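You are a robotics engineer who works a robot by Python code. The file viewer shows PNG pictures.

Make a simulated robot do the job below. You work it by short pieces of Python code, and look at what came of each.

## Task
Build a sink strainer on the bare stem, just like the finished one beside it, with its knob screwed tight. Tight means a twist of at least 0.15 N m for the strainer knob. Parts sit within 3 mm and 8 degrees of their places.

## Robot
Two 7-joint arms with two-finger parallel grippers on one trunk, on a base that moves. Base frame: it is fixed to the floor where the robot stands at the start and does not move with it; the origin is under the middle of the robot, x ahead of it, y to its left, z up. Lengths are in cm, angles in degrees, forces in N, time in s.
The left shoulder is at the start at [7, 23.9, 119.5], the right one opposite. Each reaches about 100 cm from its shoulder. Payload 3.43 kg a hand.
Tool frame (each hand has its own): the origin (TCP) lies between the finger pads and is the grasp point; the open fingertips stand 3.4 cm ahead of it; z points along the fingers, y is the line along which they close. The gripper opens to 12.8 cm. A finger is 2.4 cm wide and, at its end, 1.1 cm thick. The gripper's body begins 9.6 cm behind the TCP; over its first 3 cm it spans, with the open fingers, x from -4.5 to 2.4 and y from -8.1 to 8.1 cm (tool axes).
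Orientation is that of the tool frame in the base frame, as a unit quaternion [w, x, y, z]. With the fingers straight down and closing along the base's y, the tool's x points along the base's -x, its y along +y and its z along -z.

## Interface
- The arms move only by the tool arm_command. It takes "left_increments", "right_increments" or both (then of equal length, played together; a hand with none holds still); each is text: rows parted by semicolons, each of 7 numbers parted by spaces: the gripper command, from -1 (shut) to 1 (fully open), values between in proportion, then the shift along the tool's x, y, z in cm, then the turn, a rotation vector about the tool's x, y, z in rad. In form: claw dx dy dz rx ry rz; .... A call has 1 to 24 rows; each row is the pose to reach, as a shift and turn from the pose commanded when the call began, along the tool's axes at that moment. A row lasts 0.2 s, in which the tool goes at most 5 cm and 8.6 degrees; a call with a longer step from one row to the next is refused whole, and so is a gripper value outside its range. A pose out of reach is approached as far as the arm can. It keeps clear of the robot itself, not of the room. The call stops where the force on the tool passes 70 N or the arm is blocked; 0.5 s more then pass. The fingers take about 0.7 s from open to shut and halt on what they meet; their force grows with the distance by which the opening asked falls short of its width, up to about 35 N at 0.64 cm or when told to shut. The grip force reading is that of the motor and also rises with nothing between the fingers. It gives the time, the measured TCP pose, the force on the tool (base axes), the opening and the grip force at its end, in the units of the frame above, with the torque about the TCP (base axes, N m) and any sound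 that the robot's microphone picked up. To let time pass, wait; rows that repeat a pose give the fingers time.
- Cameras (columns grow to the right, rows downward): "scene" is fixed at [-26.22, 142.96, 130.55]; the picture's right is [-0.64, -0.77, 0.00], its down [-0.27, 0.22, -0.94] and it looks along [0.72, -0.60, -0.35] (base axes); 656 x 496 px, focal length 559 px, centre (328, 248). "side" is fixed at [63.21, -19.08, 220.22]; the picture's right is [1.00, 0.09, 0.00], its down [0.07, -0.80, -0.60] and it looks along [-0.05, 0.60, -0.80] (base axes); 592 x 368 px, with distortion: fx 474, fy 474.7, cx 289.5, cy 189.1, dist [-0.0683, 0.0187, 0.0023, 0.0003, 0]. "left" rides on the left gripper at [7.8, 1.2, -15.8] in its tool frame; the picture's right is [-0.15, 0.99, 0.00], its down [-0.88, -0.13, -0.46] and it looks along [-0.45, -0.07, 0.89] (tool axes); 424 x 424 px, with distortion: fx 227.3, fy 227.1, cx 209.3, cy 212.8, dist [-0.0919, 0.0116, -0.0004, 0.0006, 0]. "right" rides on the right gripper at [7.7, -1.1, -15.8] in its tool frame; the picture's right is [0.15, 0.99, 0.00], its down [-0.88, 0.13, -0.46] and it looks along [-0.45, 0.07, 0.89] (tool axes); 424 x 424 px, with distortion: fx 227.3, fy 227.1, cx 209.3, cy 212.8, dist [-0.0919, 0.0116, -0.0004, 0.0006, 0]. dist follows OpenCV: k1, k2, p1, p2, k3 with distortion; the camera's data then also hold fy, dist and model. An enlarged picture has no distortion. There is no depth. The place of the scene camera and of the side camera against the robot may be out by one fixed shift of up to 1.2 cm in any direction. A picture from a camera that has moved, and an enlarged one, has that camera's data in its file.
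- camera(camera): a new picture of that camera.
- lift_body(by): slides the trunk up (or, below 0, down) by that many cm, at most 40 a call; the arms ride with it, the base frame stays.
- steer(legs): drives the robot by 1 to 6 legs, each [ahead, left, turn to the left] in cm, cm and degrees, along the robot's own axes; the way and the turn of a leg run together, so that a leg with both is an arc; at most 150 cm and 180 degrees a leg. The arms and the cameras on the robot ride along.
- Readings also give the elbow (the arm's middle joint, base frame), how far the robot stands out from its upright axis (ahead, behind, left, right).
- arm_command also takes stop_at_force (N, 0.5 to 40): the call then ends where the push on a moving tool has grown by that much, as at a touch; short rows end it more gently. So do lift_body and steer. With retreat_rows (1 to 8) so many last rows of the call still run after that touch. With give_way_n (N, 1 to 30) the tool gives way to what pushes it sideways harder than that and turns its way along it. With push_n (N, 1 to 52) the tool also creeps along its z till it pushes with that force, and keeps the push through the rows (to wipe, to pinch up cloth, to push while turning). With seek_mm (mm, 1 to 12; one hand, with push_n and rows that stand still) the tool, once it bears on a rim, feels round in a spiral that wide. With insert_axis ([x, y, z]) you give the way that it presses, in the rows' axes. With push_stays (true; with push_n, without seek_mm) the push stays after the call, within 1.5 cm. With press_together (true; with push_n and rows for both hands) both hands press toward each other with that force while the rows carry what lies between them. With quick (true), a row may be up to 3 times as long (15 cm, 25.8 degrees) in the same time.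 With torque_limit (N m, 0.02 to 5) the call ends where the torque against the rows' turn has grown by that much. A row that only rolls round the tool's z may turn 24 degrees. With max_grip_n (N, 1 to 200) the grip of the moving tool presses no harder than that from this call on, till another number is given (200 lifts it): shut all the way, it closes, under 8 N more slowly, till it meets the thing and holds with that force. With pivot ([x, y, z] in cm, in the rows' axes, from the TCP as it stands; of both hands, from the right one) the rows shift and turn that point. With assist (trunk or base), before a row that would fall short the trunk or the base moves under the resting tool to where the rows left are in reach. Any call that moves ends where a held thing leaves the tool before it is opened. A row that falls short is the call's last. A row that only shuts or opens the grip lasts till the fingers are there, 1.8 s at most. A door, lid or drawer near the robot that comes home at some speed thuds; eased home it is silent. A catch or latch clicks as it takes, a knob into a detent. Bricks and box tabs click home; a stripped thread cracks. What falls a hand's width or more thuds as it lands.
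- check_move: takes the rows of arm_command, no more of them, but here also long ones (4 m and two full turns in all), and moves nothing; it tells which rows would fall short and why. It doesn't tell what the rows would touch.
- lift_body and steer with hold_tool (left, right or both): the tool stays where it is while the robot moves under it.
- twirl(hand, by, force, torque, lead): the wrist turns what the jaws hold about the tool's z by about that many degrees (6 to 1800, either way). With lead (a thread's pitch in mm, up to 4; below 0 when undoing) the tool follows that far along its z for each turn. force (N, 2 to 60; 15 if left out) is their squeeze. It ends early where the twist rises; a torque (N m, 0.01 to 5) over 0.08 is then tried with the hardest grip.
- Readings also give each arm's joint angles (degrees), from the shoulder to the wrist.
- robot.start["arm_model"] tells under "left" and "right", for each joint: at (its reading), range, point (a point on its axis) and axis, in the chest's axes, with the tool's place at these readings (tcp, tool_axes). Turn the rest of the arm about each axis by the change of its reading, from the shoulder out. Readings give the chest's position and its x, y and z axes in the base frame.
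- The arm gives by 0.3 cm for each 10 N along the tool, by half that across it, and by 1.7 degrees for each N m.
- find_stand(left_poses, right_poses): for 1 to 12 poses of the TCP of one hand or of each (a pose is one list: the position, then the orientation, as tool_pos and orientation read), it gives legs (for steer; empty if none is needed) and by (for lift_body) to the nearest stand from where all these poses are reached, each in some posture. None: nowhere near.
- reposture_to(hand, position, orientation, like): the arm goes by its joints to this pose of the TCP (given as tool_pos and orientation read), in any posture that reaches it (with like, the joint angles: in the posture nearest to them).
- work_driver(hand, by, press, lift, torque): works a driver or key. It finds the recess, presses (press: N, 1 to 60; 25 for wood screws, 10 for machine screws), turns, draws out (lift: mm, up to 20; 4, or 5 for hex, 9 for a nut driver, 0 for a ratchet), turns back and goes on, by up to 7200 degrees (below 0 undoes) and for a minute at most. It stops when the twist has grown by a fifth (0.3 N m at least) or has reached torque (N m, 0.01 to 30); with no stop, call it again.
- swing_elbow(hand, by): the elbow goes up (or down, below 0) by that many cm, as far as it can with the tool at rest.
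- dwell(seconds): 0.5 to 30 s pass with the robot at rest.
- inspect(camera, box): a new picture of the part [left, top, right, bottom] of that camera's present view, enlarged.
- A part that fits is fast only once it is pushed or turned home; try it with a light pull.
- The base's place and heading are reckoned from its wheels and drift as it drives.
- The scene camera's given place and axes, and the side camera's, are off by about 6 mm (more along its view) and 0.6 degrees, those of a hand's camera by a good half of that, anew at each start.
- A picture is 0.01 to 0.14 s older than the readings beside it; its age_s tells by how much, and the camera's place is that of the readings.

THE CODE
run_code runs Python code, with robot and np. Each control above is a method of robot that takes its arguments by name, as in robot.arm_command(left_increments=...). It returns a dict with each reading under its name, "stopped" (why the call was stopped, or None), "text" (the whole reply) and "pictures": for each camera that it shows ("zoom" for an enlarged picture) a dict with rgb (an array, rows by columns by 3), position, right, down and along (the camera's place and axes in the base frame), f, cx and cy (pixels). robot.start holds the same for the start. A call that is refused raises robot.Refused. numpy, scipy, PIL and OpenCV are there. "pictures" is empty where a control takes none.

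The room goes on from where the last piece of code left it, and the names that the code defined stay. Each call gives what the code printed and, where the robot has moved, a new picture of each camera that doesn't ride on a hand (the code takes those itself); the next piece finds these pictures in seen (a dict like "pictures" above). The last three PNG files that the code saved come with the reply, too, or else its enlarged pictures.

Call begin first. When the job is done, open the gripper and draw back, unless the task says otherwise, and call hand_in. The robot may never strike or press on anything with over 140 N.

Request:
begin()

```text
The code runs in /workdir/runs/start0.
time: 0.0
left_tool_pos: [38.76, 46.17, 118.76]
left_orientation: [-0.001, 0.0, 1.0, 0.001]
left_force: [-0.2, 0.5, 0.1]
left_torque: [-0.01, 0.03, 0.0]
left_grip_width: 12.78
left_gripper_force: 0.0
left_joint angles: [4.8, 117.7, 13.4, 119.9, 122.8, -90.9, 32.4]
left_elbow: [8.64, 61.3, 140.3]
right_tool_pos: [67.72, 4.77, 122.88]
right_orientation: [0.001, 0.0, 1.0, 0.0]
right_force: [-0.5, 0.1, -0.3]
right_torque: [-0.03, -0.02, 0.0]
right_grip_width: 12.8
right_gripper_force: 0.1
right_joint angles: [111.0, -1.1, -81.9, 50.9, -77.9, 108.6, -124.4]
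right_elbow: [46.85, -19.75, 135.37]
trunk travel left (down, up): [-67.5, 26.5]
robot x, y, heading: [-0.35, 0.31, 0.2]
stands out: [73.3, 29.9, 70.6, 29.9]
chest position: [0.36, 0.35, 119.41]
chest axes: [[1.0, 0.0, -0.0035], [0.0, 1.0, -0.0021], [0.0035, 0.0021, 1.0]]
at 0 s; pictures: scene, side
```

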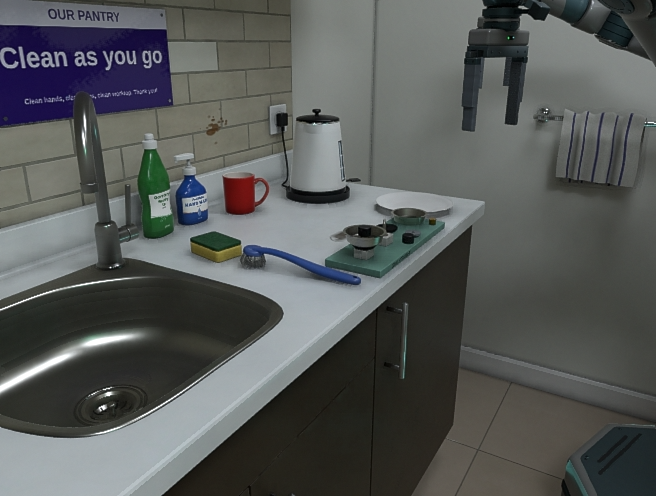

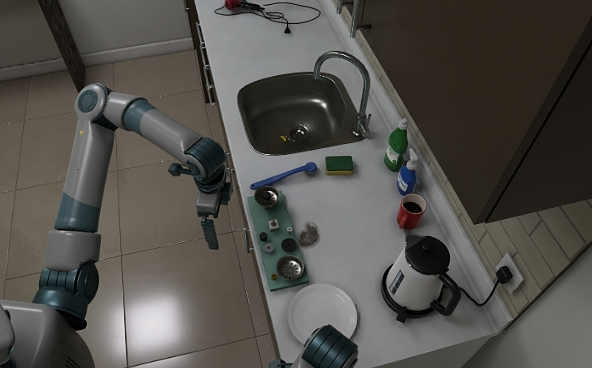

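```python
from PIL import Image
import cv2
def save(p,name,s=1):
    im=Image.fromarray(np.asarray(p['rgb']).astype(np.uint8))
    if s!=1: im=im.resize((int(im.width*s),int(im.height*s)),Image.LANCZOS)
    im.save(name)
a=robot.inspect(camera='scene',box=[320,190,460,290]); save(a['pictures']['zoom'],'a.png')
b=robot.inspect(camera='side',box=[230,175,340,300]); save(b['pictures']['zoom'],'b.png')
print(a['text']);print({k:v for k,v in a['pictures']['zoom'].items() if k!='rgb'})
l=robot.camera(camera='left');r=robot.camera(camera='right')
Image.fromarray(np.hstack([l['pictures']['left']['rgb'],r['pictures']['right']['rgb']])).save('c.png')
print({k:v for k,v in l['pictures']['left'].items() if k!='rgb'})
print(robot.start.keys()); print(robot.start['arm_model'])
```

```text
4.69 times; it has an f, cx and cy of its own
{'position': array([-26.22, 142.96, 130.55]), 'right': array([-0.6386, -0.7696,  0.    ]), 'down': array([-0.2705,  0.2245, -0.9362]), 'along': array([ 0.7204, -0.5978, -0.3515]), 'f': 2621.2, 'cx': 37.5, 'cy': 285.5, 'age_s': 0.103}
{'position': array([ 31.01,  47.3 , 134.46]), 'right': array([ 1.464e-01,  9.892e-01, -9.000e-04]), 'down': array([ 0.8804, -0.1299,  0.456 ]), 'along': array([ 0.451 , -0.0675, -0.89  ]), 'f': 227.3, 'cx': 209.3, 'cy': 212.8, 'fy': 227.1, 'dist': array([-0.0919,  0.0116, -0.0004,  0.0006,  0.    ]), 'model': 'radial', 'age_s': 0.108}
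dict_keys(['stopped', 'text', 'time', 'left_tool_pos', 'left_orientation', 'left_force', 'left_torque', 'left_grip_width', 'left_gripper_force', 'left_joint angles', 'left_elbow', 'right_tool_pos', 'right_orientation', 'right_force', 'right_torque', 'right_grip_width', 'right_gripper_force', 'right_joint angles', 'right_elbow', 'trunk travel left (down, up)', 'robot x, y, heading', 'stands out', 'chest position', 'chest axes', 'pictures', 'arm_model'])
{'left': {'at': [4.79, 117.65, 13.36, 119.87, 122.76, -90.89, 32.36], 'range': [[-66.0, 170.0], [-23.0, 147.0], [-147.0, 147.0], [2.0, 144.0], [-164.0, 164.0], [-115.0, 115.0], [-172.0, 172.0]], 'point': [[6.59, 16.08, 0.09], [6.59, 23.69, 0.11], [6.07, 35.07, 6.07], [7.96, 61.25, 20.94], [18.5, 57.82, 22.92], [37.84, 45.6, 23.35], [37.88, 45.61, 17.85]], 'axis': [[0.0, -1.0, -0.0021], [0.9962, -0.0002, 0.087], [0.0404, -0.8848, -0.4642], [0.3052, 0.4533, -0.8375], [-0.8452, 0.5342, -0.0189], [-0.5342, -0.8453, -0.0061], [-0.006, -0.0034, 1.0]], 'slides': [False, False, False, False, False, False, False], 'tcp': [37.98, 45.67, -0.25], 'tool_axes': [[-1.0, -0.0011, -0.006], [-0.0012, 1.0, 0.0034], [0.006, 0.0034, -1.0]]}, 'right': {'at': [111.04, -1.15, -81.92, 50.93, -77.86, 108.65, -124.39], 'range': [[-66.0, 170.0], [-23.0, 147.0], [-147.0, 147.0], [2.0, 144.0], [-164.0, 164.0], [-115.0, 115.0], [-172.0, 172.0]], 'point': [[6.59, -16.58, 0.02], [6.59, -24.19, 0.01], [18.56, -23.95, 4.66], [46.28, -20.14, 15.93], [54.53, -13.72, 20.1], [66.75, 4.15, 27.57], [66.78, 4.17, 22.07]], 'axis': [[0.0, -1.0, -0.0021], [0.3622, 0.002, -0.9321], [0.9319, 0.0193, 0.3622], [-0.356, -0.1424, 0.9236], [0.5335, 0.7805, 0.326], [-0.825, 0.5652, -0.0031], [0.0063, 0.0037, -1.0]], 'slides': [False, False, False, False, False, False, False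], 'tcp': [66.89, 4.23, 3.97], 'tool_axes': [[-1.0, 0.0005, -0.0063], [0.0005, 1.0, 0.0037], [0.0063, 0.0037, -1.0]]}}
at 0 s; pictures: a.png, b.png, c.png
```

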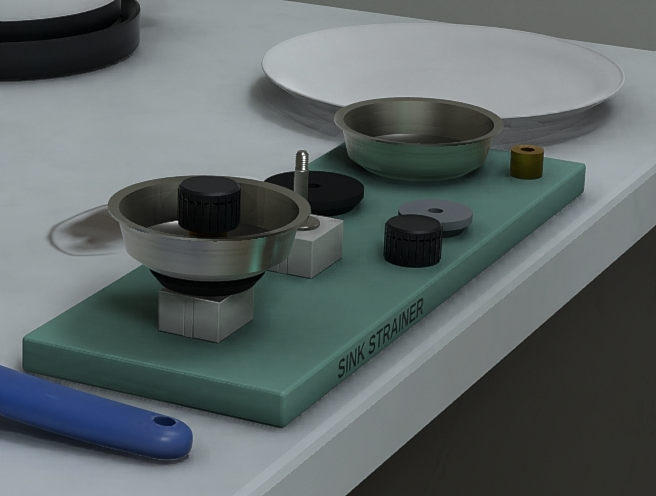

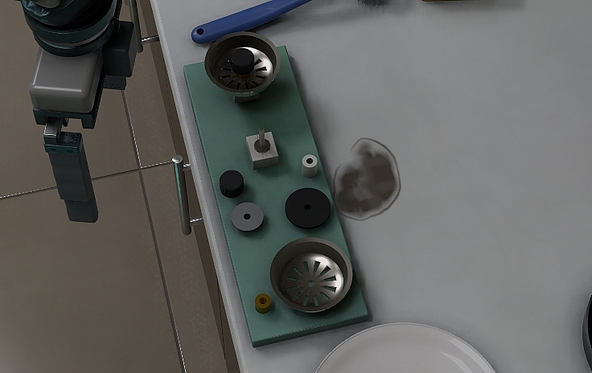

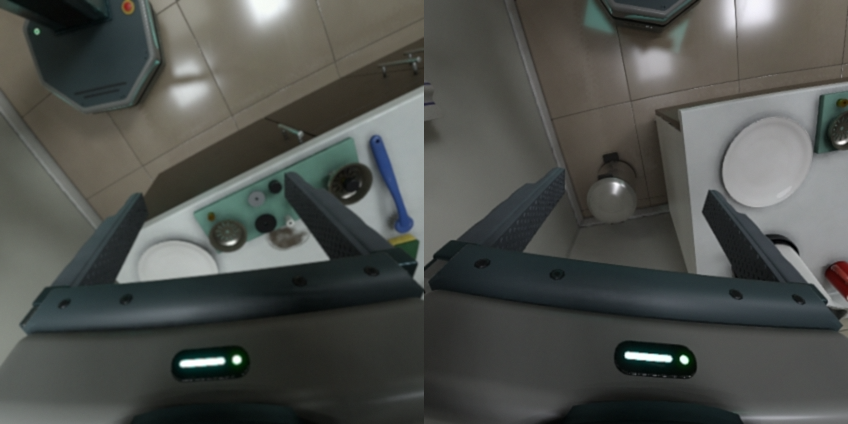

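```python
a=robot.inspect(camera='scene',box=[335,215,405,270]); save(a['pictures']['zoom'],'a.png',1.5); A1=a['pictures']['zoom']
b=robot.inspect(camera='scene',box=[375,200,445,255]); save(b['pictures']['zoom'],'b.png',1.5); A2=b['pictures']['zoom']
c=robot.inspect(camera='side',box=[245,180,325,295]); save(c['pictures']['zoom'],'c.png',2); A3=c['pictures']['zoom']
for p in (A1,A2,A3): print(p['rgb'].shape,{k:v for k,v in p.items() if k!='rgb'})
```

```text
(496, 656, 3) {'position': array([-26.22, 142.96, 130.55]), 'right': array([-0.6386, -0.7696,  0.    ]), 'down': array([-0.2705,  0.2245, -0.9362]), 'along': array([ 0.7204, -0.5978, -0.3515]), 'f': 5044.8, 'cx': -50.8, 'cy': 297.6, 'age_s': 0.103}
(496, 656, 3) {'position': array([-26.22, 142.96, 130.55]), 'right': array([-0.6386, -0.7696,  0.    ]), 'down': array([-0.2705,  0.2245, -0.9362]), 'along': array([ 0.7204, -0.5978, -0.3515]), 'f': 5044.8, 'cx': -411.5, 'cy': 432.9, 'age_s': 0.103}
(373, 592, 3) {'position': array([ 63.21, -19.08, 220.22]), 'right': array([0.9958, 0.0913, 0.    ]), 'down': array([ 0.0729, -0.7958, -0.6012]), 'along': array([-0.0549,  0.5987, -0.7991]), 'f': 1536.9, 'cx': 310.6, 'cy': 29.3, 'age_s': 0.11}
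at 0 s; pictures: a.png, b.png, c.png
```

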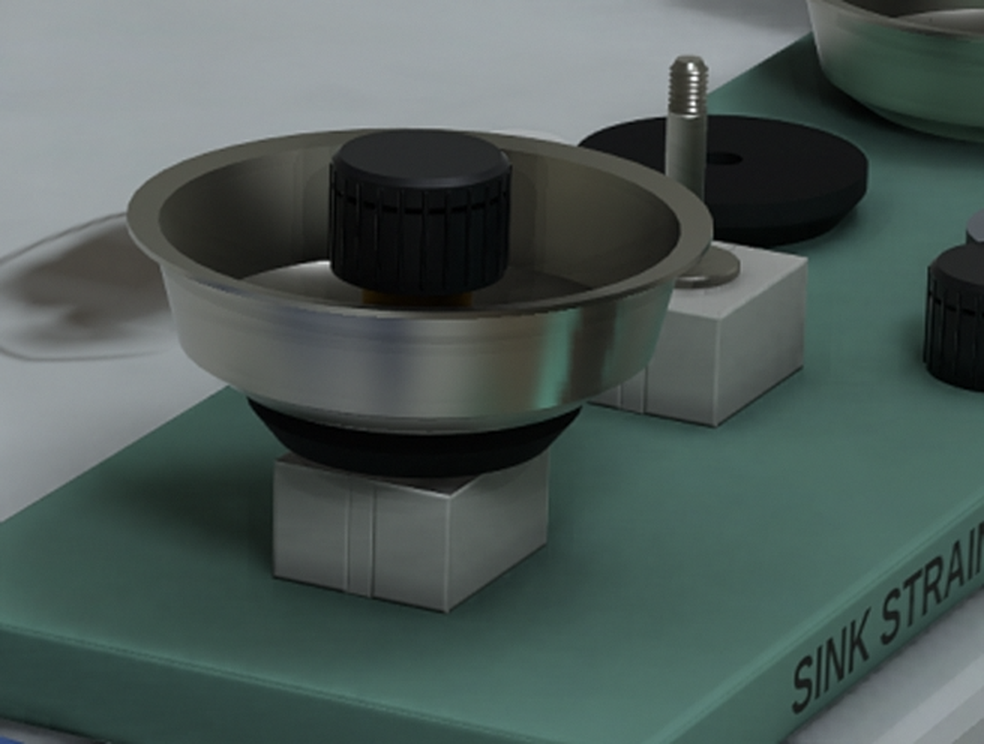

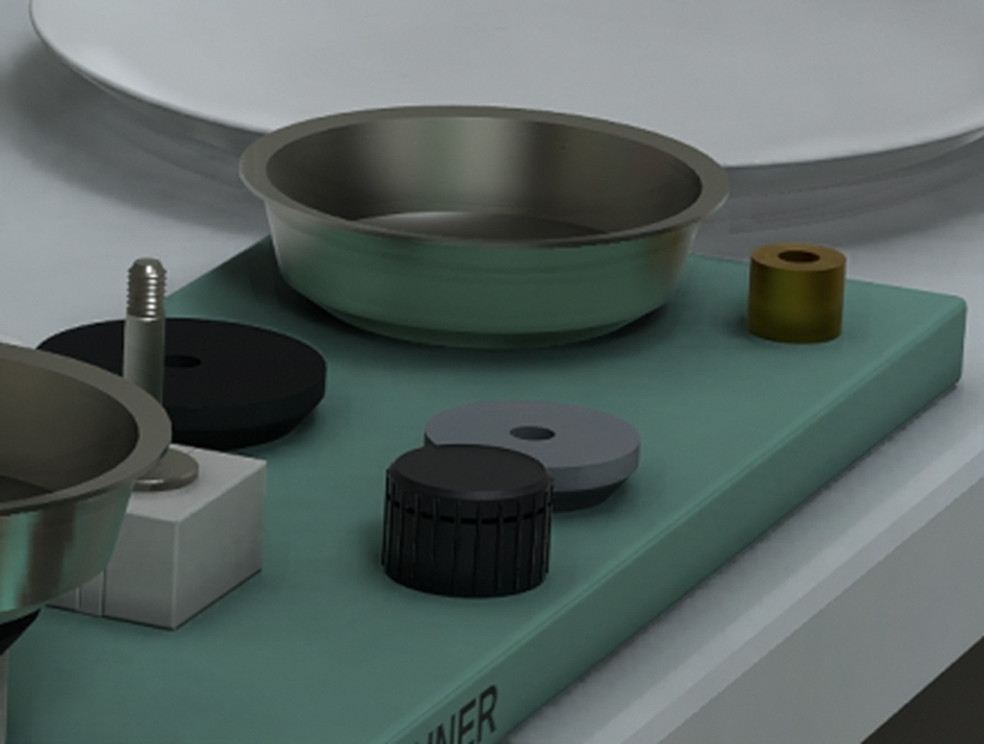

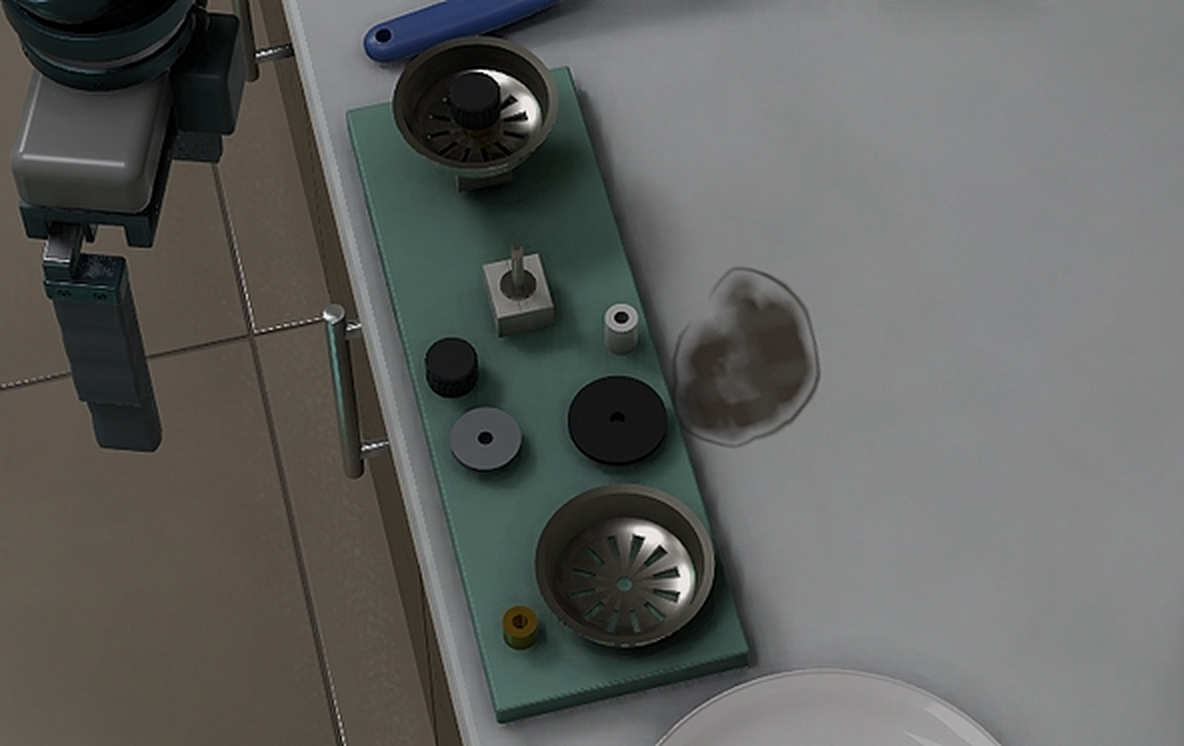

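```python
from scipy.spatial.transform import Rotation as Rot
def ray(p,u,v):
    fx=p['f'];fy=p.get('fy',fx)
    if 'dist' in p and p['dist'] is not None:
        K=np.array([[fx,0,p['cx']],[0,fy,p['cy']],[0,0,1]])
        x,y=cv2.undistortPoints(np.array([[[u,v]]],float),K,np.array(p['dist']))[0,0]
    else:
        x=(u-p['cx'])/fx;y=(v-p['cy'])/fy
    d=np.array(p['along'])+x*np.array(p['right'])+y*np.array(p['down'])
    return np.array(p['position'],float),d/np.linalg.norm(d)
def tri(obs):
    A=np.zeros((3,3));b=np.zeros(3);rs=[]
    for p,u,v in obs:
        o,d=ray(p,u,v);M=np.eye(3)-np.outer(d,d);A+=M;b+=M@o;rs.append((o,M))
    X=np.linalg.solve(A,b)
    return X.round(2),[round(float(np.linalg.norm(M@(X-o))),2) for o,M in rs]
def atz(p,u,v,z):
    o,d=ray(p,u,v);return (o+d*(z-o[2])/d[2])
def proj(p,X):
    d=np.asarray(X,float)-p['position'];z=d@p['along'];x=d@p['right']/z;y=d@p['down']/z
    if 'dist' in p and p['dist'] is not None:
        k1,k2,p1,p2,k3=p['dist'];r2=x*x+y*y;c=1+k1*r2+k2*r2*r2+k3*r2**3
        x,y=x*c+2*p1*x*y+p2*(r2+2*x*x),y*c+p1*(r2+2*y*y)+2*p2*x*y
    return np.array([p['cx']+p['f']*x,p['cy']+p.get('fy',p['f'])*y]).T
print('stem tip',tri([(A1,688/1.5,60/1.5),(A3,517/2,247/2)]))
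print('fin knob top',tri([(A1,421/1.5,156/1.5),(A3,475/2,93/2)]))
print('brass top',tri([(A2,798/1.5,257/1.5),(A3,520/2,621/2)]))
print('grey top',tri([(A2,533/1.5,433/1.5),(A3,486/2,437/2)]))
print('black top',tri([(A2,181/1.5,361/1.5),(A3,617/2,417/2)]))
print('knob top',tri([(A2,468/1.5,467/1.5),(A3,452/2,360/2)]))
print('basket rim c',tri([(A2,484/1.5,175/1.5),(A3,625/2,565/2)]))
print('board corner',tri([(A2,964/1.5,298/1.5),(A3,497/2,712/2)]))
```

```text
stem tip (array([50.98, 63.09, 95.22]), [0.5, 0.5])
fin knob top (array([47.97, 71.49, 96.19]), [0.55, 0.55])
brass top (array([53.04, 45.12, 91.21]), [0.49, 0.49])
grey top (array([50.28, 54.84, 90.88]), [0.47, 0.47])
black top (array([56.47, 56.58, 90.85]), [0.5, 0.5])
knob top (array([48.24, 58.57, 91.65]), [0.53, 0.53])
basket rim c (array([57.66, 48.  , 92.12]), [0.51, 0.51])
board corner (array([52.44, 41.19, 89.81]), [0.55, 0.55])
at 0 s; pictures: none, as the robot has not moved
```

```python
S=dict(robot.start)
def upd(r):
    global S
    for k,v in r.items():
        if k not in('pictures',): S[k]=v
    return r
def q2R(q): return Rot.from_quat([q[1],q[2],q[3],q[0]]).as_matrix()
def R2q(R):
    q=Rot.from_matrix(R).as_quat();return [float(q[3]),float(q[0]),float(q[1]),float(q[2])]
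def pose(h='left'): return np.array(S[h+'_tool_pos'],float),q2R(S[h+'_orientation'])
R0=np.diag([-1.,1,-1])
def Rd(yaw=0,tilt=0,roll=0):
    # yaw about base z; tilt about tool y; roll about tool x
    return Rot.from_euler('z',yaw,degrees=True).as_matrix()@R0@Rot.from_euler('y',tilt,degrees=True).as_matrix()@Rot.from_euler('x',roll,degrees=True).as_matrix()
G={'left':1.0,'right':1.0}
def gw(w): return float(np.clip(w/6.4-1,-1,1))
def mkrows(h,pos,R,g,step,astep):
    p0,Rc=pose(h)
    d=Rc.T@(np.asarray(pos,float)-p0); rv=Rot.from_matrix(Rc.T@R).as_rotvec()
    n=int(max(1,np.ceil(np.linalg.norm(d)/step),np.ceil(np.degrees(np.linalg.norm(rv))/astep)))
    return [[g,*(d*i/n),*(rv*i/n)] for i in range(1,n+1)]
def fmt(rows): return '; '.join(' '.join('%.4f'%x for x in r) for r in rows)
def st(h='left'):
    p,R=pose(h)
    print(h,'pos',p,'z',R[:,2].round(3),'yaw %.1f'%np.degrees(np.arctan2(-R[1,0],-R[0,0])),'F',S[h+'_force'],'T',S[h+'_torque'],'w',S[h+'_grip_width'],'gf',S[h+'_gripper_force'],'J',S[h+'_joint angles'],'stop',S.get('stopped'))
def goto(pos,R=None,g=None,h='left',step=2.5,astep=6,check=True,hold=0,**kw):
    if R is None: R=pose(h)[1]
    if g is not None: G[h]=g
    for it in range(6):
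        rows=mkrows(h,pos,R,G[h],step,astep)
        last=len(rows)+hold<=24
        rows=(rows+[rows[-1]]*hold) if last else rows[:20]
        r=upd(robot.arm_command(**{h+'_increments':fmt(rows)},**kw))
        if r['stopped'] or last: break
    if r['stopped']: print('STOPPED',r['stopped'])
    return r
def chk(pos,R,h='left'):
    rows=mkrows(h,pos,R,G[h],5,8)
    if len(rows)>24: rows=mkrows(h,pos,R,G[h],15,25)
    return robot.check_move(**{h+'_increments':fmt(rows)})['text']
def cam(c='left'): return robot.camera(camera=c)['pictures'][c]
def zoom(c,box): return robot.inspect(camera=c,box=[int(round(x)) for x in box])['pictures']['zoom']
def zoomat(c,X,half,full=None):
    p=full or cam(c);u,v=proj(p,X);H,W=p['rgb'].shape[:2]
    hw=half*W/H
    u=np.clip(u,hw,W-hw);v=np.clip(v,half,H-half)
    return zoom(c,[u-hw,v-half,u+hw,v+half])
print(chk([53,55,105],Rd(17)))
goto([53,55,118],Rd(17));st()
r=goto([53,55,103],Rd(17));st();print(r['text'])
p=cam();save(p,'a.png',2)
```

```text
every row is in reach
left pos [ 52.82  54.99 118.13] z [-0.002  0.002 -1.   ] yaw 17.0 F [0.5, 0.2, 0.8] T [0.05, 0.04, 0.01] w 12.78 gf 0.0 J [-19.7, 126.2, 17.9, 89.5, 123.8, -85.1, 27.1] stop None
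left pos [ 53.16  54.93 102.99] z [ 0.003 -0.006 -1.   ] yaw 16.9 F [-0.2, 0.0, -0.3] T [0.01, 0.02, 0.05] w 12.78 gf 0.1 J [-29.9, 120.6, 14.8, 98.2, 115.0, -69.1, 32.5] stop None
time: 4.7
left_tool_pos: [53.16, 54.93, 102.99]
left_orientation: [0.001, -0.147, 0.989, -0.003]
left_force: [-0.2, 0.0, -0.3]
left_torque: [0.01, 0.02, 0.05]
left_grip_width: 12.78
left_gripper_force: 0.1
left_joint angles: [-29.9, 120.6, 14.8, 98.2, 115.0, -69.1, 32.5]
left_elbow: [21.04, 60.47, 137.46]
right_tool_pos: [67.76, 4.75, 122.89]
right_orientation: [0.0, 0.0, 1.0, -0.001]
right_force: [0.2, 0.0, 0.4]
right_torque: [0.01, 0.03, 0.0]
right_grip_width: 12.8
right_gripper_force: 0.1
right_joint angles: [111.1, -1.1, -81.9, 51.0, -77.8, 108.7, -124.3]
right_elbow: [46.43, -20.2, 135.48]
left joints allow a turn about the tool's z of: [210.0, -160.0]
trunk travel left (down, up): [-67.5, 26.5]
robot x, y, heading: [-0.35, 0.31, 0.2]
stands out: [73.3, 29.9, 68.8, 29.9]
chest position: [0.47, 0.28, 119.54]
chest axes: [[1.0, 0.0, -0.0041], [0.0, 1.0, -0.0023], [0.0041, 0.0023, 1.0]]
at 5 s; pictures: scene, side, a.png
```

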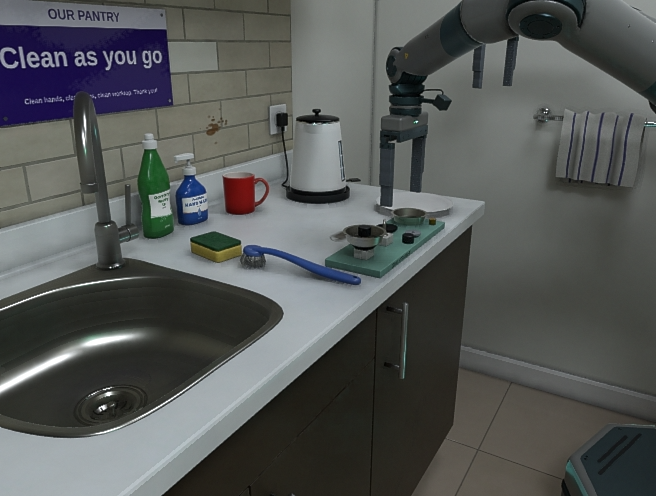

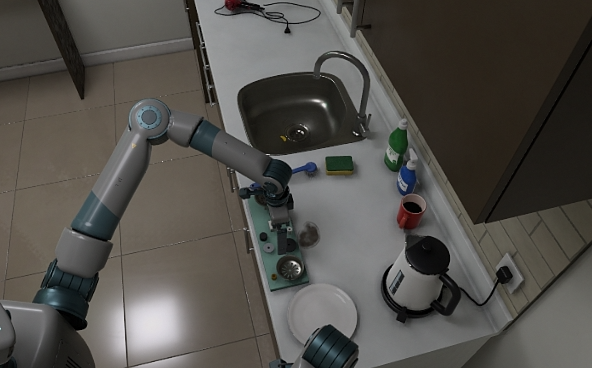

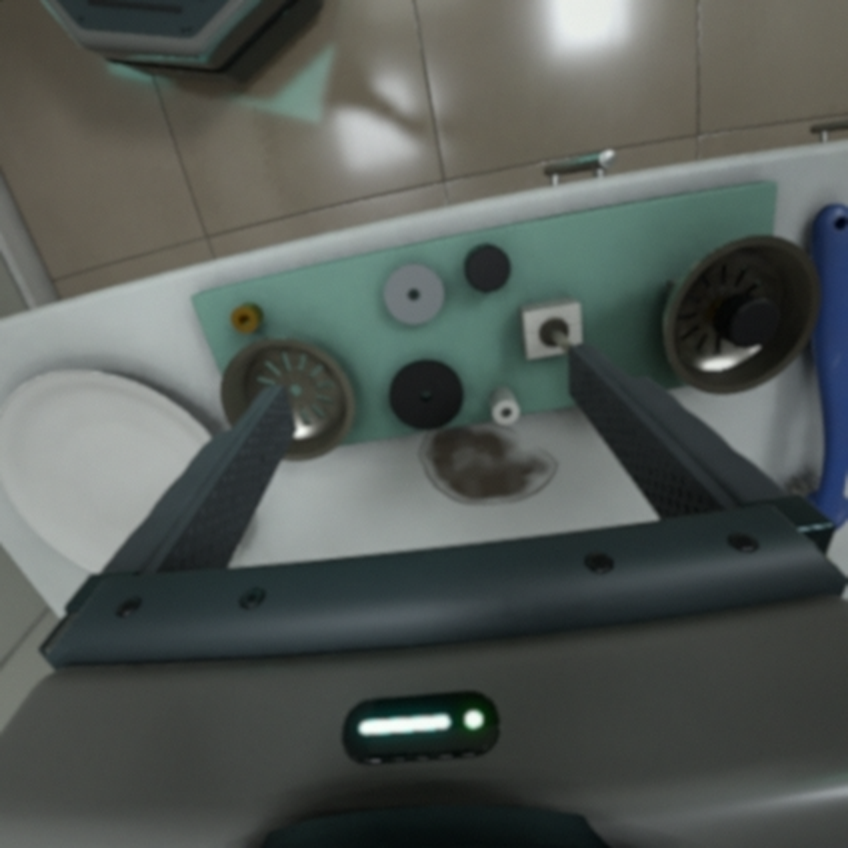

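```python
V=[]
def snap(box):
    z=zoom('left',box); z['tcp'],z['R']=pose(); V.append(z); return z
z1=snap([180,110,300,230]);save(z1,'a.png',2)
z2=snap([320,105,420,205]);save(z2,'b.png',2)
z3=snap([95,135,195,235]);save(z3,'c.png',2)
print({k:v for k,v in z1.items() if k!='rgb'})
```

```text
{'position': array([ 45.34,  53.92, 118.64]), 'right': array([-0.1489,  0.9888, -0.0041]), 'down': array([0.8789, 0.1343, 0.4577]), 'along': array([ 0.4532,  0.0645, -0.8891]), 'f': 778.0, 'cx': 102.7, 'cy': 364.1, 'age_s': 0.087, 'tcp': array([ 53.16,  54.93, 102.99]), 'R': array([[-0.95676876, -0.29083562,  0.00286074],
       [-0.29084762,  0.95675276, -0.00564147],
       [-0.00109629, -0.00622962, -0.99997999]])}
at 5 s; pictures: a.png, b.png, c.png
```

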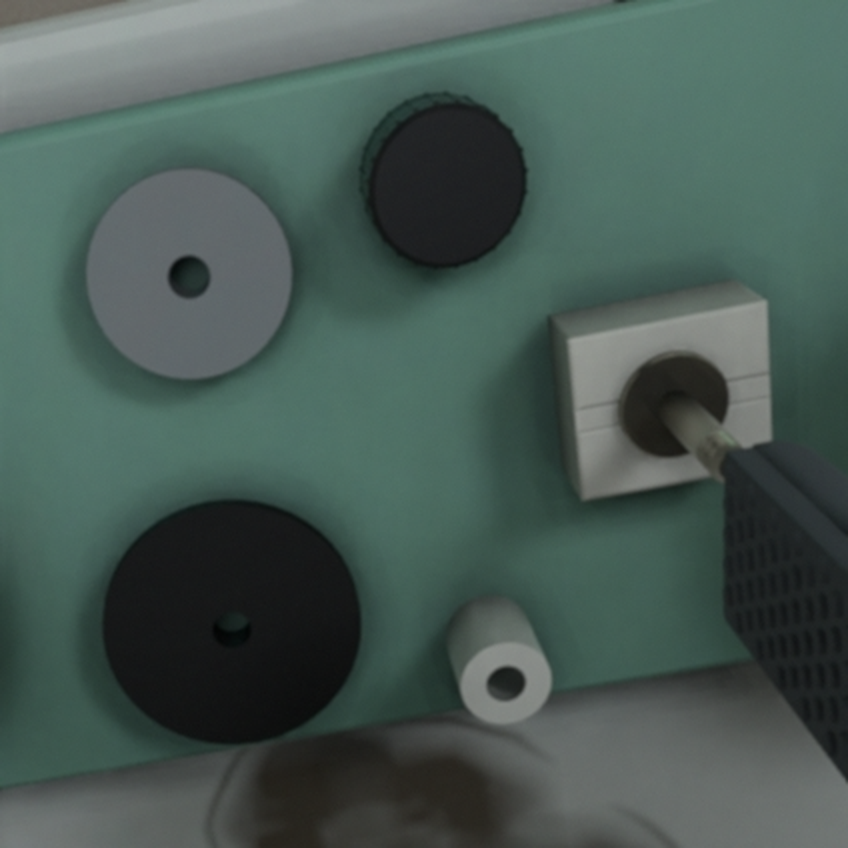

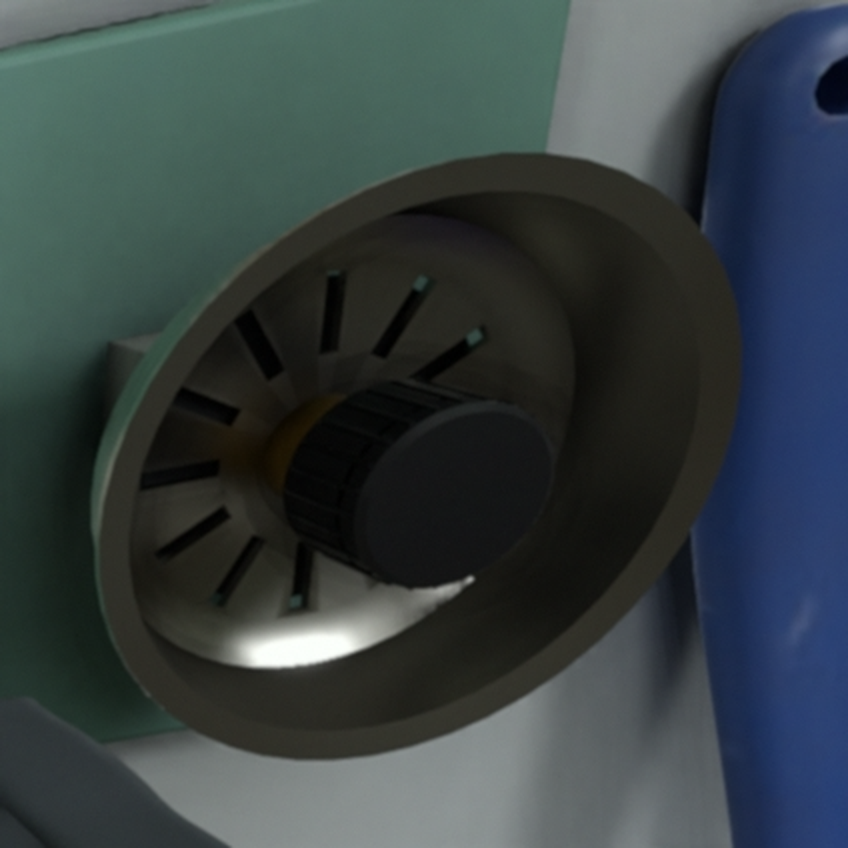

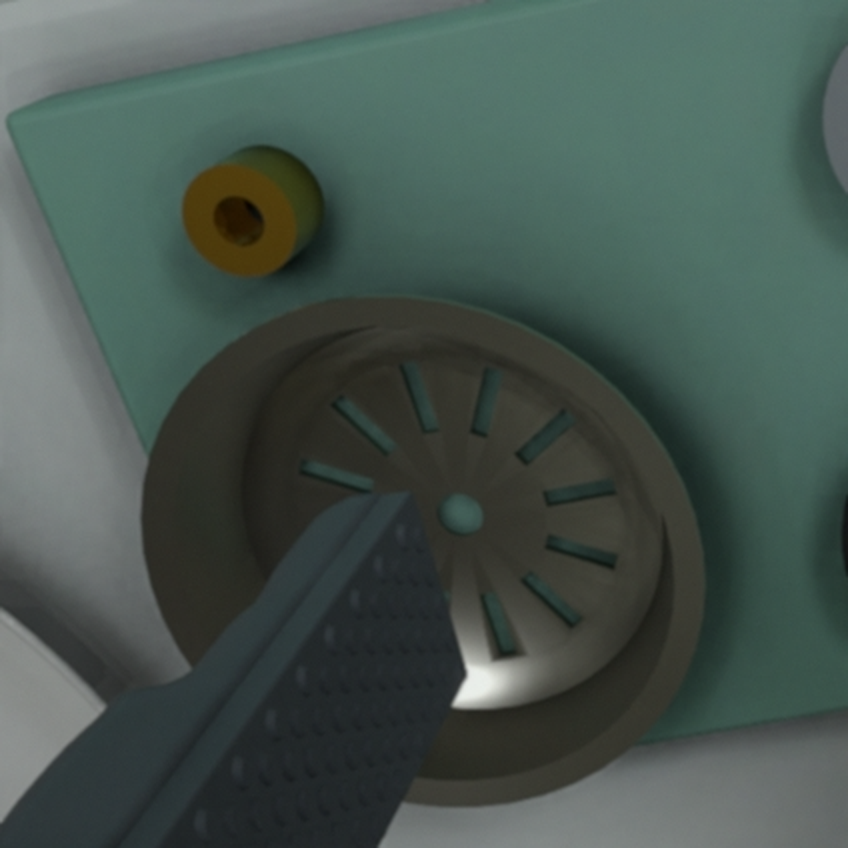

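```python
from scipy.ndimage import map_coordinates, gaussian_filter
from scipy.optimize import least_squares
P={'grey':[50.3,54.8,90.9],'black':[56.5,56.6,90.85],'knob':[48.2,58.6,91.65],'brass':[53.0,45.1,91.2],'stem':[51,63.1,95.2],'basket':[57.7,48,92.1]}
print('grey',atz(z1,189/2,275/2,90.9),'black',atz(z1,232/2,627/2,90.9),'knob',atz(z1,448/2,186/2,91.65),'white',atz(z1,506/2,683/2,92),'collar',atz(z1,675/2,405/2,91.9),'brass',atz(z3,239/2,221/2,91.2),'basket hole',atz(z3,461/2,514/2,90))
views=[]
def look(names,half=36):
    robot.dwell(seconds=0.5); r=upd(robot.dwell(seconds=0.5))
    full=cam(); out={}
    for n in names:
        z=zoomat('left',P[n],half,full); z['tcp'],z['R']=pose(); out[n]=z
    views.append(out); return out
def sheet(ims,name,cols=4,s=1):
    ims=[np.asarray(i['rgb'] if isinstance(i,dict) else i) for i in ims]
    while len(ims)%cols: ims.append(np.zeros_like(ims[0]))
    a=np.vstack([np.hstack(ims[i:i+cols]) for i in range(0,len(ims),cols)])
    save({'rgb':a},name,s)
for pos,yaw in [([52,58,103],17),([51,59,103],-40),([51,59,103],-90),([54,59,108],17),([51,59,103],75),([51,59,103],130)]:
    t=chk(pos,Rd(yaw))
    if 'every row' not in t: print(t);continue
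    goto(pos,Rd(yaw),astep=8);look(['grey','stem']);st()
sheet([v['grey'] for v in views],'a.png',3);sheet([v['stem'] for v in views],'b.png',3)
```

```text
grey [50.73355877 54.32596675 90.9       ] black [57.2183523  56.11365915 90.9       ] knob [48.52266712 58.34108882 91.65      ] white [57.10586483 61.3417447  92.        ] collar [51.46469901 63.01119708 91.9       ] brass [53.69852462 44.13698884 91.2       ] basket hole [58.50801347 47.25339484 90.        ]
left pos [ 51.98  57.82 103.15] z [ 0.002  0.002 -1.   ] yaw 17.0 F [0.2, 0.2, 0.4] T [0.0, -0.02, -0.02] w 12.78 gf 0.0 J [-27.1, 117.9, 12.6, 96.6, 113.3, -71.3, 29.5] stop None
left pos [ 50.98  59.06 102.86] z [-0.003 -0.003 -1.   ] yaw -39.9 F [0.2, -0.4, -0.4] T [-0.01, 0.01, 0.0] w 12.78 gf 0.1 J [-27.7, 112.1, 18.3, 96.2, 108.7, -77.3, -27.0] stop None
left pos [ 51.19  59.1  102.9 ] z [-0.001  0.001 -1.   ] yaw -89.7 F [0.2, 0.6, 0.8] T [0.03, 0.04, 0.04] w 12.78 gf 0.1 J [-29.6, 110.2, 22.7, 96.5, 106.4, -79.8, -75.6] stop None
left pos [ 53.91  58.92 108.12] z [ 0.004  0.003 -1.   ] yaw 16.6 F [0.4, 0.0, 0.2] T [0.02, -0.01, 0.01] w 12.78 gf 0.0 J [-26.3, 121.9, 13.7, 89.9, 119.0, -75.1, 24.0] stop None
left pos [ 51.01  59.01 102.97] z [-0.005 -0.004 -1.   ] yaw 75.3 F [0.7, 0.9, -1.1] T [0.0, -0.01, -0.01] w 12.78 gf 0.0 J [-23.4, 124.0, 0.9, 96.4, 121.4, -64.0, 81.7] stop None
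left pos [ 50.84  58.94 102.88] z [ 0.004  0.005 -1.   ] yaw 129.6 F [-0.5, 0.0, -0.4] T [-0.04, -0.01, -0.02] w 12.78 gf 0.0 J [-23.7, 132.6, -8.8, 97.1, 132.0, -54.5, 129.1] stop None
at 23 s; pictures: scene, side, a.png, b.png
```

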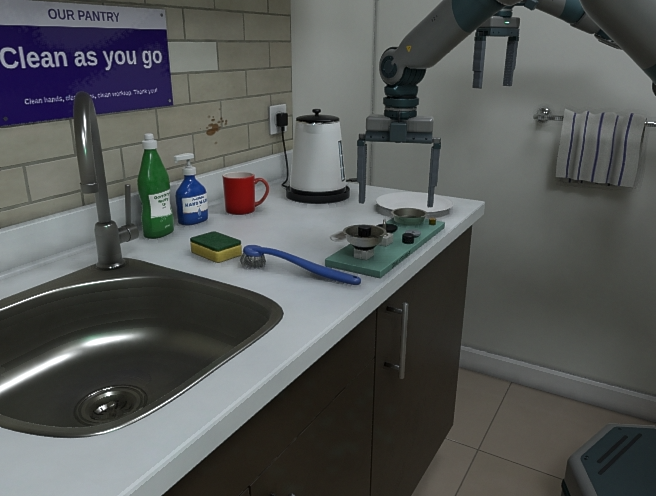

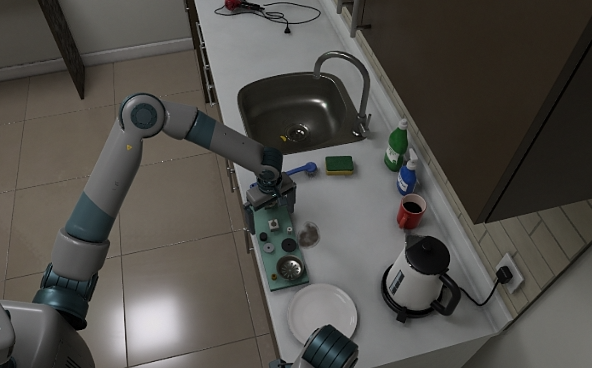

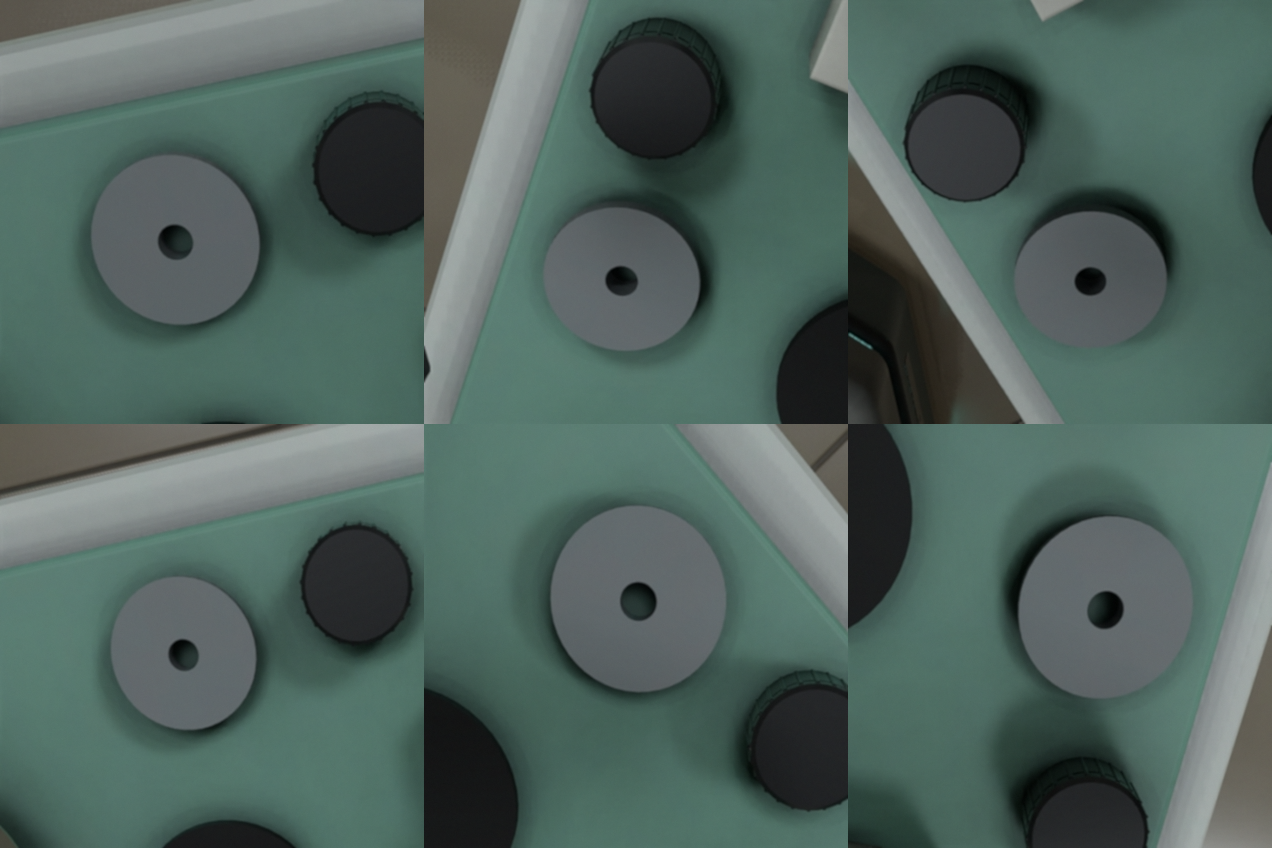

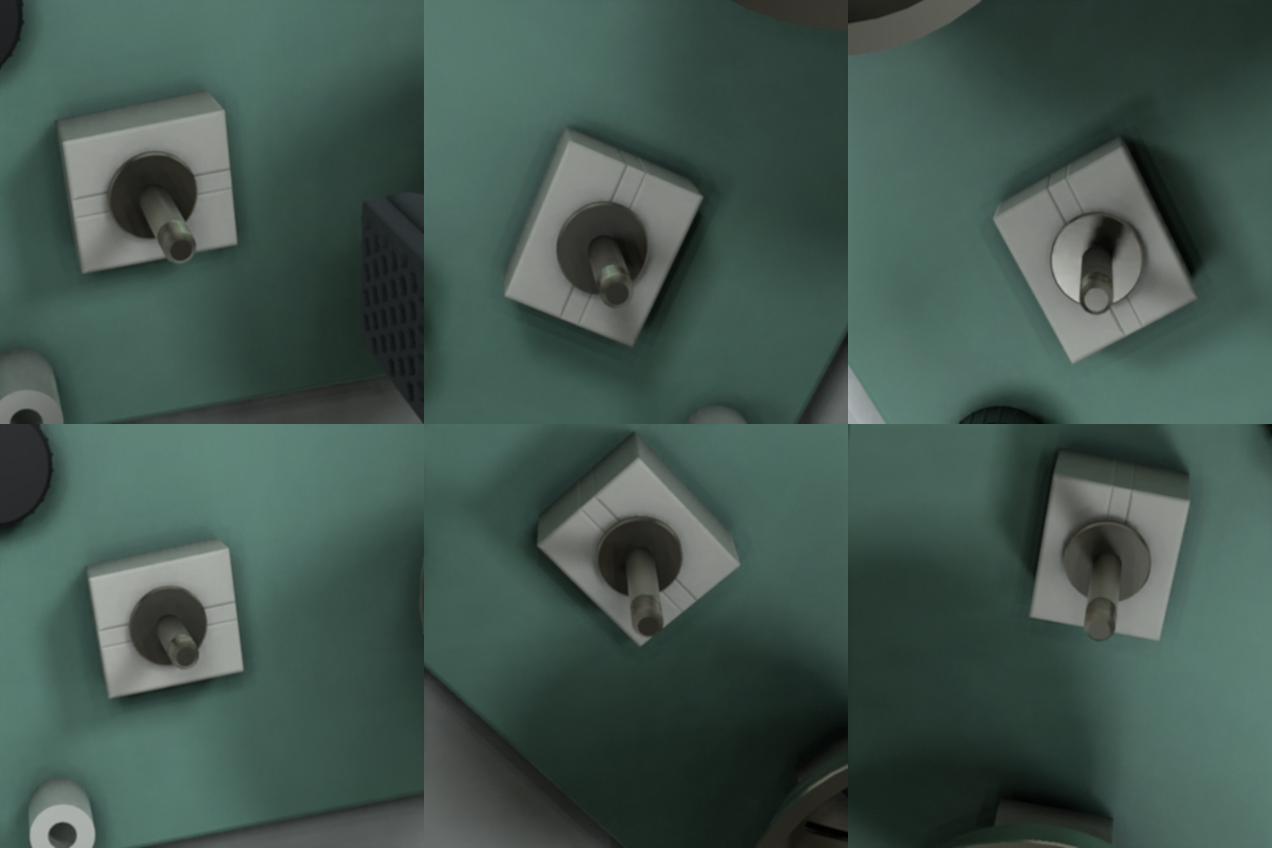

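```python
obs=[]
def addsheet(name,key,pts,base=0):
    for i,pt in enumerate(pts):
        if pt is None: continue
        obs.append((name,views[base+i][key],pt[0]-424*(i%3),pt[1]-424*(i//3)))
addsheet('grey','grey',[(175.5,242),(621.5,281),(1090.5,281.5),(183.5,655),(638.5,601.5),(1105.5,610)])
addsheet('tip','stem',[(180,248),(616,292),(1097,299),(185,656),(650,623),(1101,627)])
addsheet('collar','stem',[(153,196),(602,248),(1097,260),(168,626),(640,558),(1107,561)])
addsheet('knob','grey',[(380,170),(652,99),(965,148),(357,586),(813,748),None])
addsheet('c1','stem',[(65,141),(506,296),(1073,362),(91,577),(538,546),None])
obs[-1]=('c1',views[4]['stem'],637-424,451-424)
obs+= [('grey',z1,189/2,276/2),('collar',z1,675/2,405/2),('knob',z1,448/2,186/2)]
def corr(p,c):
    q=dict(p);M=np.array([p['right'],p['down'],p['along']]).T
    U,_,Vt=np.linalg.svd(M);M=U@Vt
    q['position']=np.array(p['position'])+M@c[:3];M2=M@Rot.from_rotvec(c[3:6]).as_matrix()
    q['right'],q['down'],q['along']=M2.T;return q
def BA(obs):
    names=sorted(set(o[0] for o in obs))
    X0=[tri([(p,u,v) for n,p,u,v in obs if n==m])[0] for m in names]
    def res(x):
        r=[]
        for n,p,u,v in obs:
            i=names.index(n);X=x[6+3*i:9+3*i];q=corr(p,x[:6])
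            r+=list((proj(q,X)-[u-0.5,v-0.5])/p['f']*np.linalg.norm(X-q['position'])/0.04)
        return np.r_[r,x[:3]/0.35,x[3:6]/0.006]
    s=least_squares(res,np.r_[np.zeros(6),np.ravel(X0)],loss='soft_l1')
    sd=np.sqrt(np.diag(np.linalg.inv(s.jac.T@s.jac)))
    print('cam',s.x[:3].round(3),np.degrees(s.x[3:6]).round(2),'sd',sd[:3].round(2),np.degrees(sd[3:6]).round(2))
    for i,n in enumerate(names): print(n,s.x[6+3*i:9+3*i].round(2),sd[6+3*i:9+3*i].round(2),X0[i])
    print((res(s.x)[:-6]*0.04).round(2).reshape(-1,2).T)
    return s.x[:6],{n:s.x[6+3*i:9+3*i] for i,n in enumerate(names)}
C,Q=BA(obs)
for v in views:
    p=v['grey'];print((p['R'].T@(p['position']-p['tcp'])).round(2),(p['R'].T@p['along']).round(4),(p['R'].T@p['right']).round(4))
```

```text
cam [-0.276  0.252 -0.227] [ 0.4  -0.17 -0.39] sd [0.11 0.28 0.42] [0.36 0.27 0.3 ]
c1 [50.32 60.   93.58] [0.04 0.04 0.54] [50.34 60.23 93.68]
collar [51.09 61.97 93.72] [0.03 0.04 0.52] [51.03 62.12 93.93]
grey [50.46 53.8  92.75] [0.04 0.06 0.52] [50.39 54.09 92.92]
knob [48.33 57.58 93.53] [0.05 0.04 0.52] [48.35 57.88 93.76]
tip [51.09 61.94 96.99] [0.03 0.04 0.52] [51.03 62.08 97.  ]
[[ 0.06  0.08 -0.01  0.02 -0.25  0.06  0.03  0.08 -0.01 -0.01 -0.3   0.01
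   0.04  0.1  -0.    0.01 -0.26  0.06  0.03  0.1  -0.03 -0.   -0.24  0.
   0.06 -0.01 -0.04 -0.21 -0.09 -0.09 -0.08]
 [-0.11 -0.01  0.09 -0.03  0.11 -0.02 -0.09 -0.01  0.05 -0.03  0.09 -0.02
  -0.11 -0.02  0.04 -0.02  0.07 -0.   -0.12 -0.01  0.06 -0.03  0.11 -0.11
  -0.05  0.07 -0.01  0.2   0.02  0.02  0.02]]
[  7.63   1.17 -15.7 ] [-0.4505 -0.0661  0.8904] [-0.1477  0.9891 -0.0014]
[  7.78   1.19 -15.81] [-0.4503 -0.0678  0.8903] [-0.1462  0.9893  0.0013]
[  7.84   1.   -15.85] [-0.4502 -0.064   0.8907] [-0.1457  0.9893 -0.0026]
[  7.79   1.19 -15.76] [-0.4503 -0.0662  0.8904] [-1.463e-01  9.893e-01 -4.000e-04]
[  7.87   1.33 -15.86] [-0.4512 -0.066   0.89  ] [-0.1477  0.9891 -0.0016]
[  7.72   0.95 -15.86] [-0.451  -0.0653  0.8902] [-0.1455  0.9893 -0.0011]
at 23 s; pictures: none, as the robot has not moved
```

```python
CMD={h:pose(h) for h in('left','right')}
RES={'left':[],'right':[]}
def mkrows(h,pos,R,g,step,astep):
    p0,Rc=CMD[h]
    d=Rc.T@(np.asarray(pos,float)-p0); rv=Rot.from_matrix(Rc.T@R).as_rotvec()
    n=int(max(1,np.ceil(np.linalg.norm(d)/step-1e-6),np.ceil(np.degrees(np.linalg.norm(rv))/astep-1e-6)))
    return [[g,*(d*i/n),*(rv*i/n)] for i in range(1,n+1)]
def fmt(rows): return '; '.join(' '.join('%.5f'%x for x in r) for r in rows)
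def sync(h='left'):
    CMD[h]=pose(h);RES[h]=[]
def goto(pos=None,R=None,g=None,h='left',step=2.5,astep=6,hold=0,**kw):
    if R is None: R=CMD[h][1]
    if pos is None: pos=CMD[h][0]
    if g is not None: G[h]=g
    for it in range(8):
        rows=mkrows(h,pos,R,G[h],step,astep)
        last=len(rows)+hold<=24
        rows=(rows+[rows[-1]]*hold) if last else rows[:20]
        r=upd(robot.arm_command(**{h+'_increments':fmt(rows)},**kw))
        if r['stopped']:
            print('STOPPED',r['stopped']);sync(h);break
        p0,Rc=CMD[h];e=np.array(rows[-1])
        CMD[h]=(p0+Rc@e[1:4],Rc@Rot.from_rotvec(e[4:]).as_matrix())
        pm,Rm=pose(h);d=np.r_[pm-CMD[h][0],np.degrees(Rot.from_matrix(Rm@CMD[h][1].T).as_rotvec())]
        RES[h].append(d)
        if np.linalg.norm(d[:3])>0.6 or np.linalg.norm(d[3:])>1.5: print('OFF by',d.round(2))
        if last: break
    return r
def rebias(h='left'):
    m=np.mean(RES[h],0);print('bias',m.round(2),'sd',np.std(RES[h],0).round(2),len(RES[h]))
    CMD[h]=(CMD[h][0]+m[:3],Rot.from_rotvec(np.radians(m[3:])).as_matrix()@CMD[h][1]);RES[h]=[d-m for d in RES[h]]
goto([52,58,106],Rd(17),astep=8);st()
zt=np.array([0.64,0.77,0]);zt/=np.linalg.norm(zt);xt=np.array([0,0,1.]);RR=np.array([xt,np.cross(zt,xt),zt]).T
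tip=np.array([51.1,61.95,97.0])
campos=tip-37*zt+[0,0,3.0]
pr=campos-RR@[7.7,-1.1,-15.8];print(pr)
print(chk(pr,RR,'right'))
print(robot.find_stand(right_poses=[[*map(float,pr),*R2q(RR)]]))
```

```text
left pos [ 52.08  58.01 106.14] z [ 0.001 -0.006 -1.   ] yaw 17.4 F [0.7, -0.7, 0.2] T [0.01, 0.02, 0.02] w 12.78 gf 0.1 J [-24.4, 119.2, 12.6, 94.7, 116.3, -74.3, 28.0] stop None
[38.3948715  44.94324517 92.3       ]
right hand would fall short: row 19 (row 19: the arm would meet the robot's body; short by 1.8 cm and 4.0 degrees; no clear posture reaches the last pose from here; it does with the base 0.0 cm ahead and 10.0 to the left; it does with the tool turned by [-8.0, 7.0, 11.0] degrees about the base axes; with assist the robot looks for a place from which the rows are in reach)
{'stopped': None, 'text': 'legs: [[0.0, 7.5, 0.0]]\nby: 0.0', 'legs': [[0.0, 7.5, 0.0]], 'by': 0.0, 'pictures': {}}
at 26 s; pictures: scene, side
```

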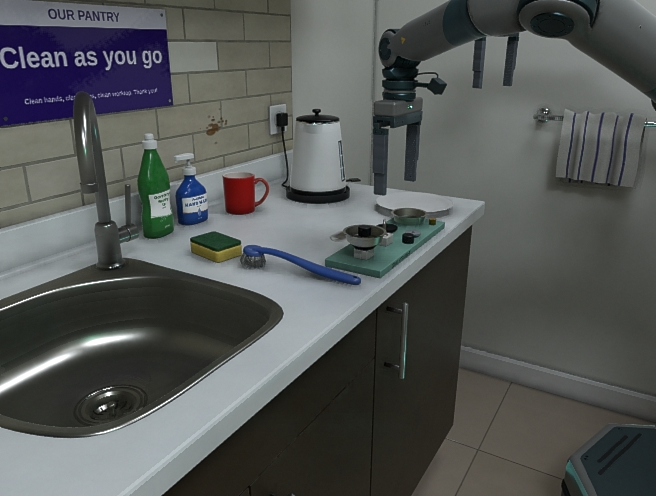

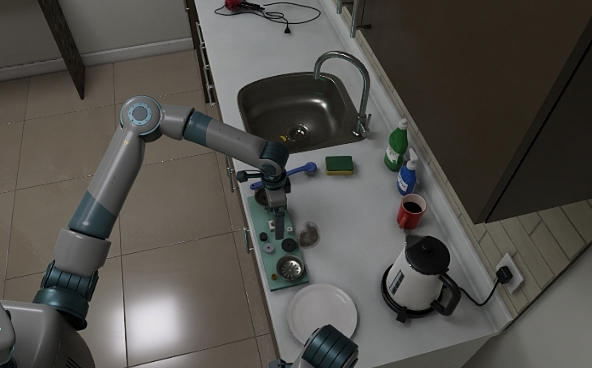

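```python
def rpose(az,dist,dz,pitch):
    a=np.array([np.cos(np.radians(az)),np.sin(np.radians(az)),0])
    zt=a*np.cos(np.radians(pitch))-np.array([0,0,1])*np.sin(np.radians(pitch))
    xt=a*np.sin(np.radians(pitch))+np.array([0,0,1])*np.cos(np.radians(pitch))
    RR=np.array([xt,np.cross(zt,xt),zt]).T
    return tip-dist*a+[0,0,dz]-RR@[7.7,-1.1,-15.8],RR
for az in (56,60,65):
  for pitch in (0,):
    pr,RR=rpose(az,37,3,pitch);print(az,pitch,pr.round(1),chk(pr,RR,'right'))
# counter edge from first view
p=views[0]['grey']
full=cam();save(full,'a.png',2)
```

```text
56 0 [40.2 43.8 92.3] every row is in reach
60 0 [41.5 43.  92.3] every row is in reach
65 0 [43.1 42.3 92.3] every row is in reach
at 26 s; pictures: scene, side, a.png
```

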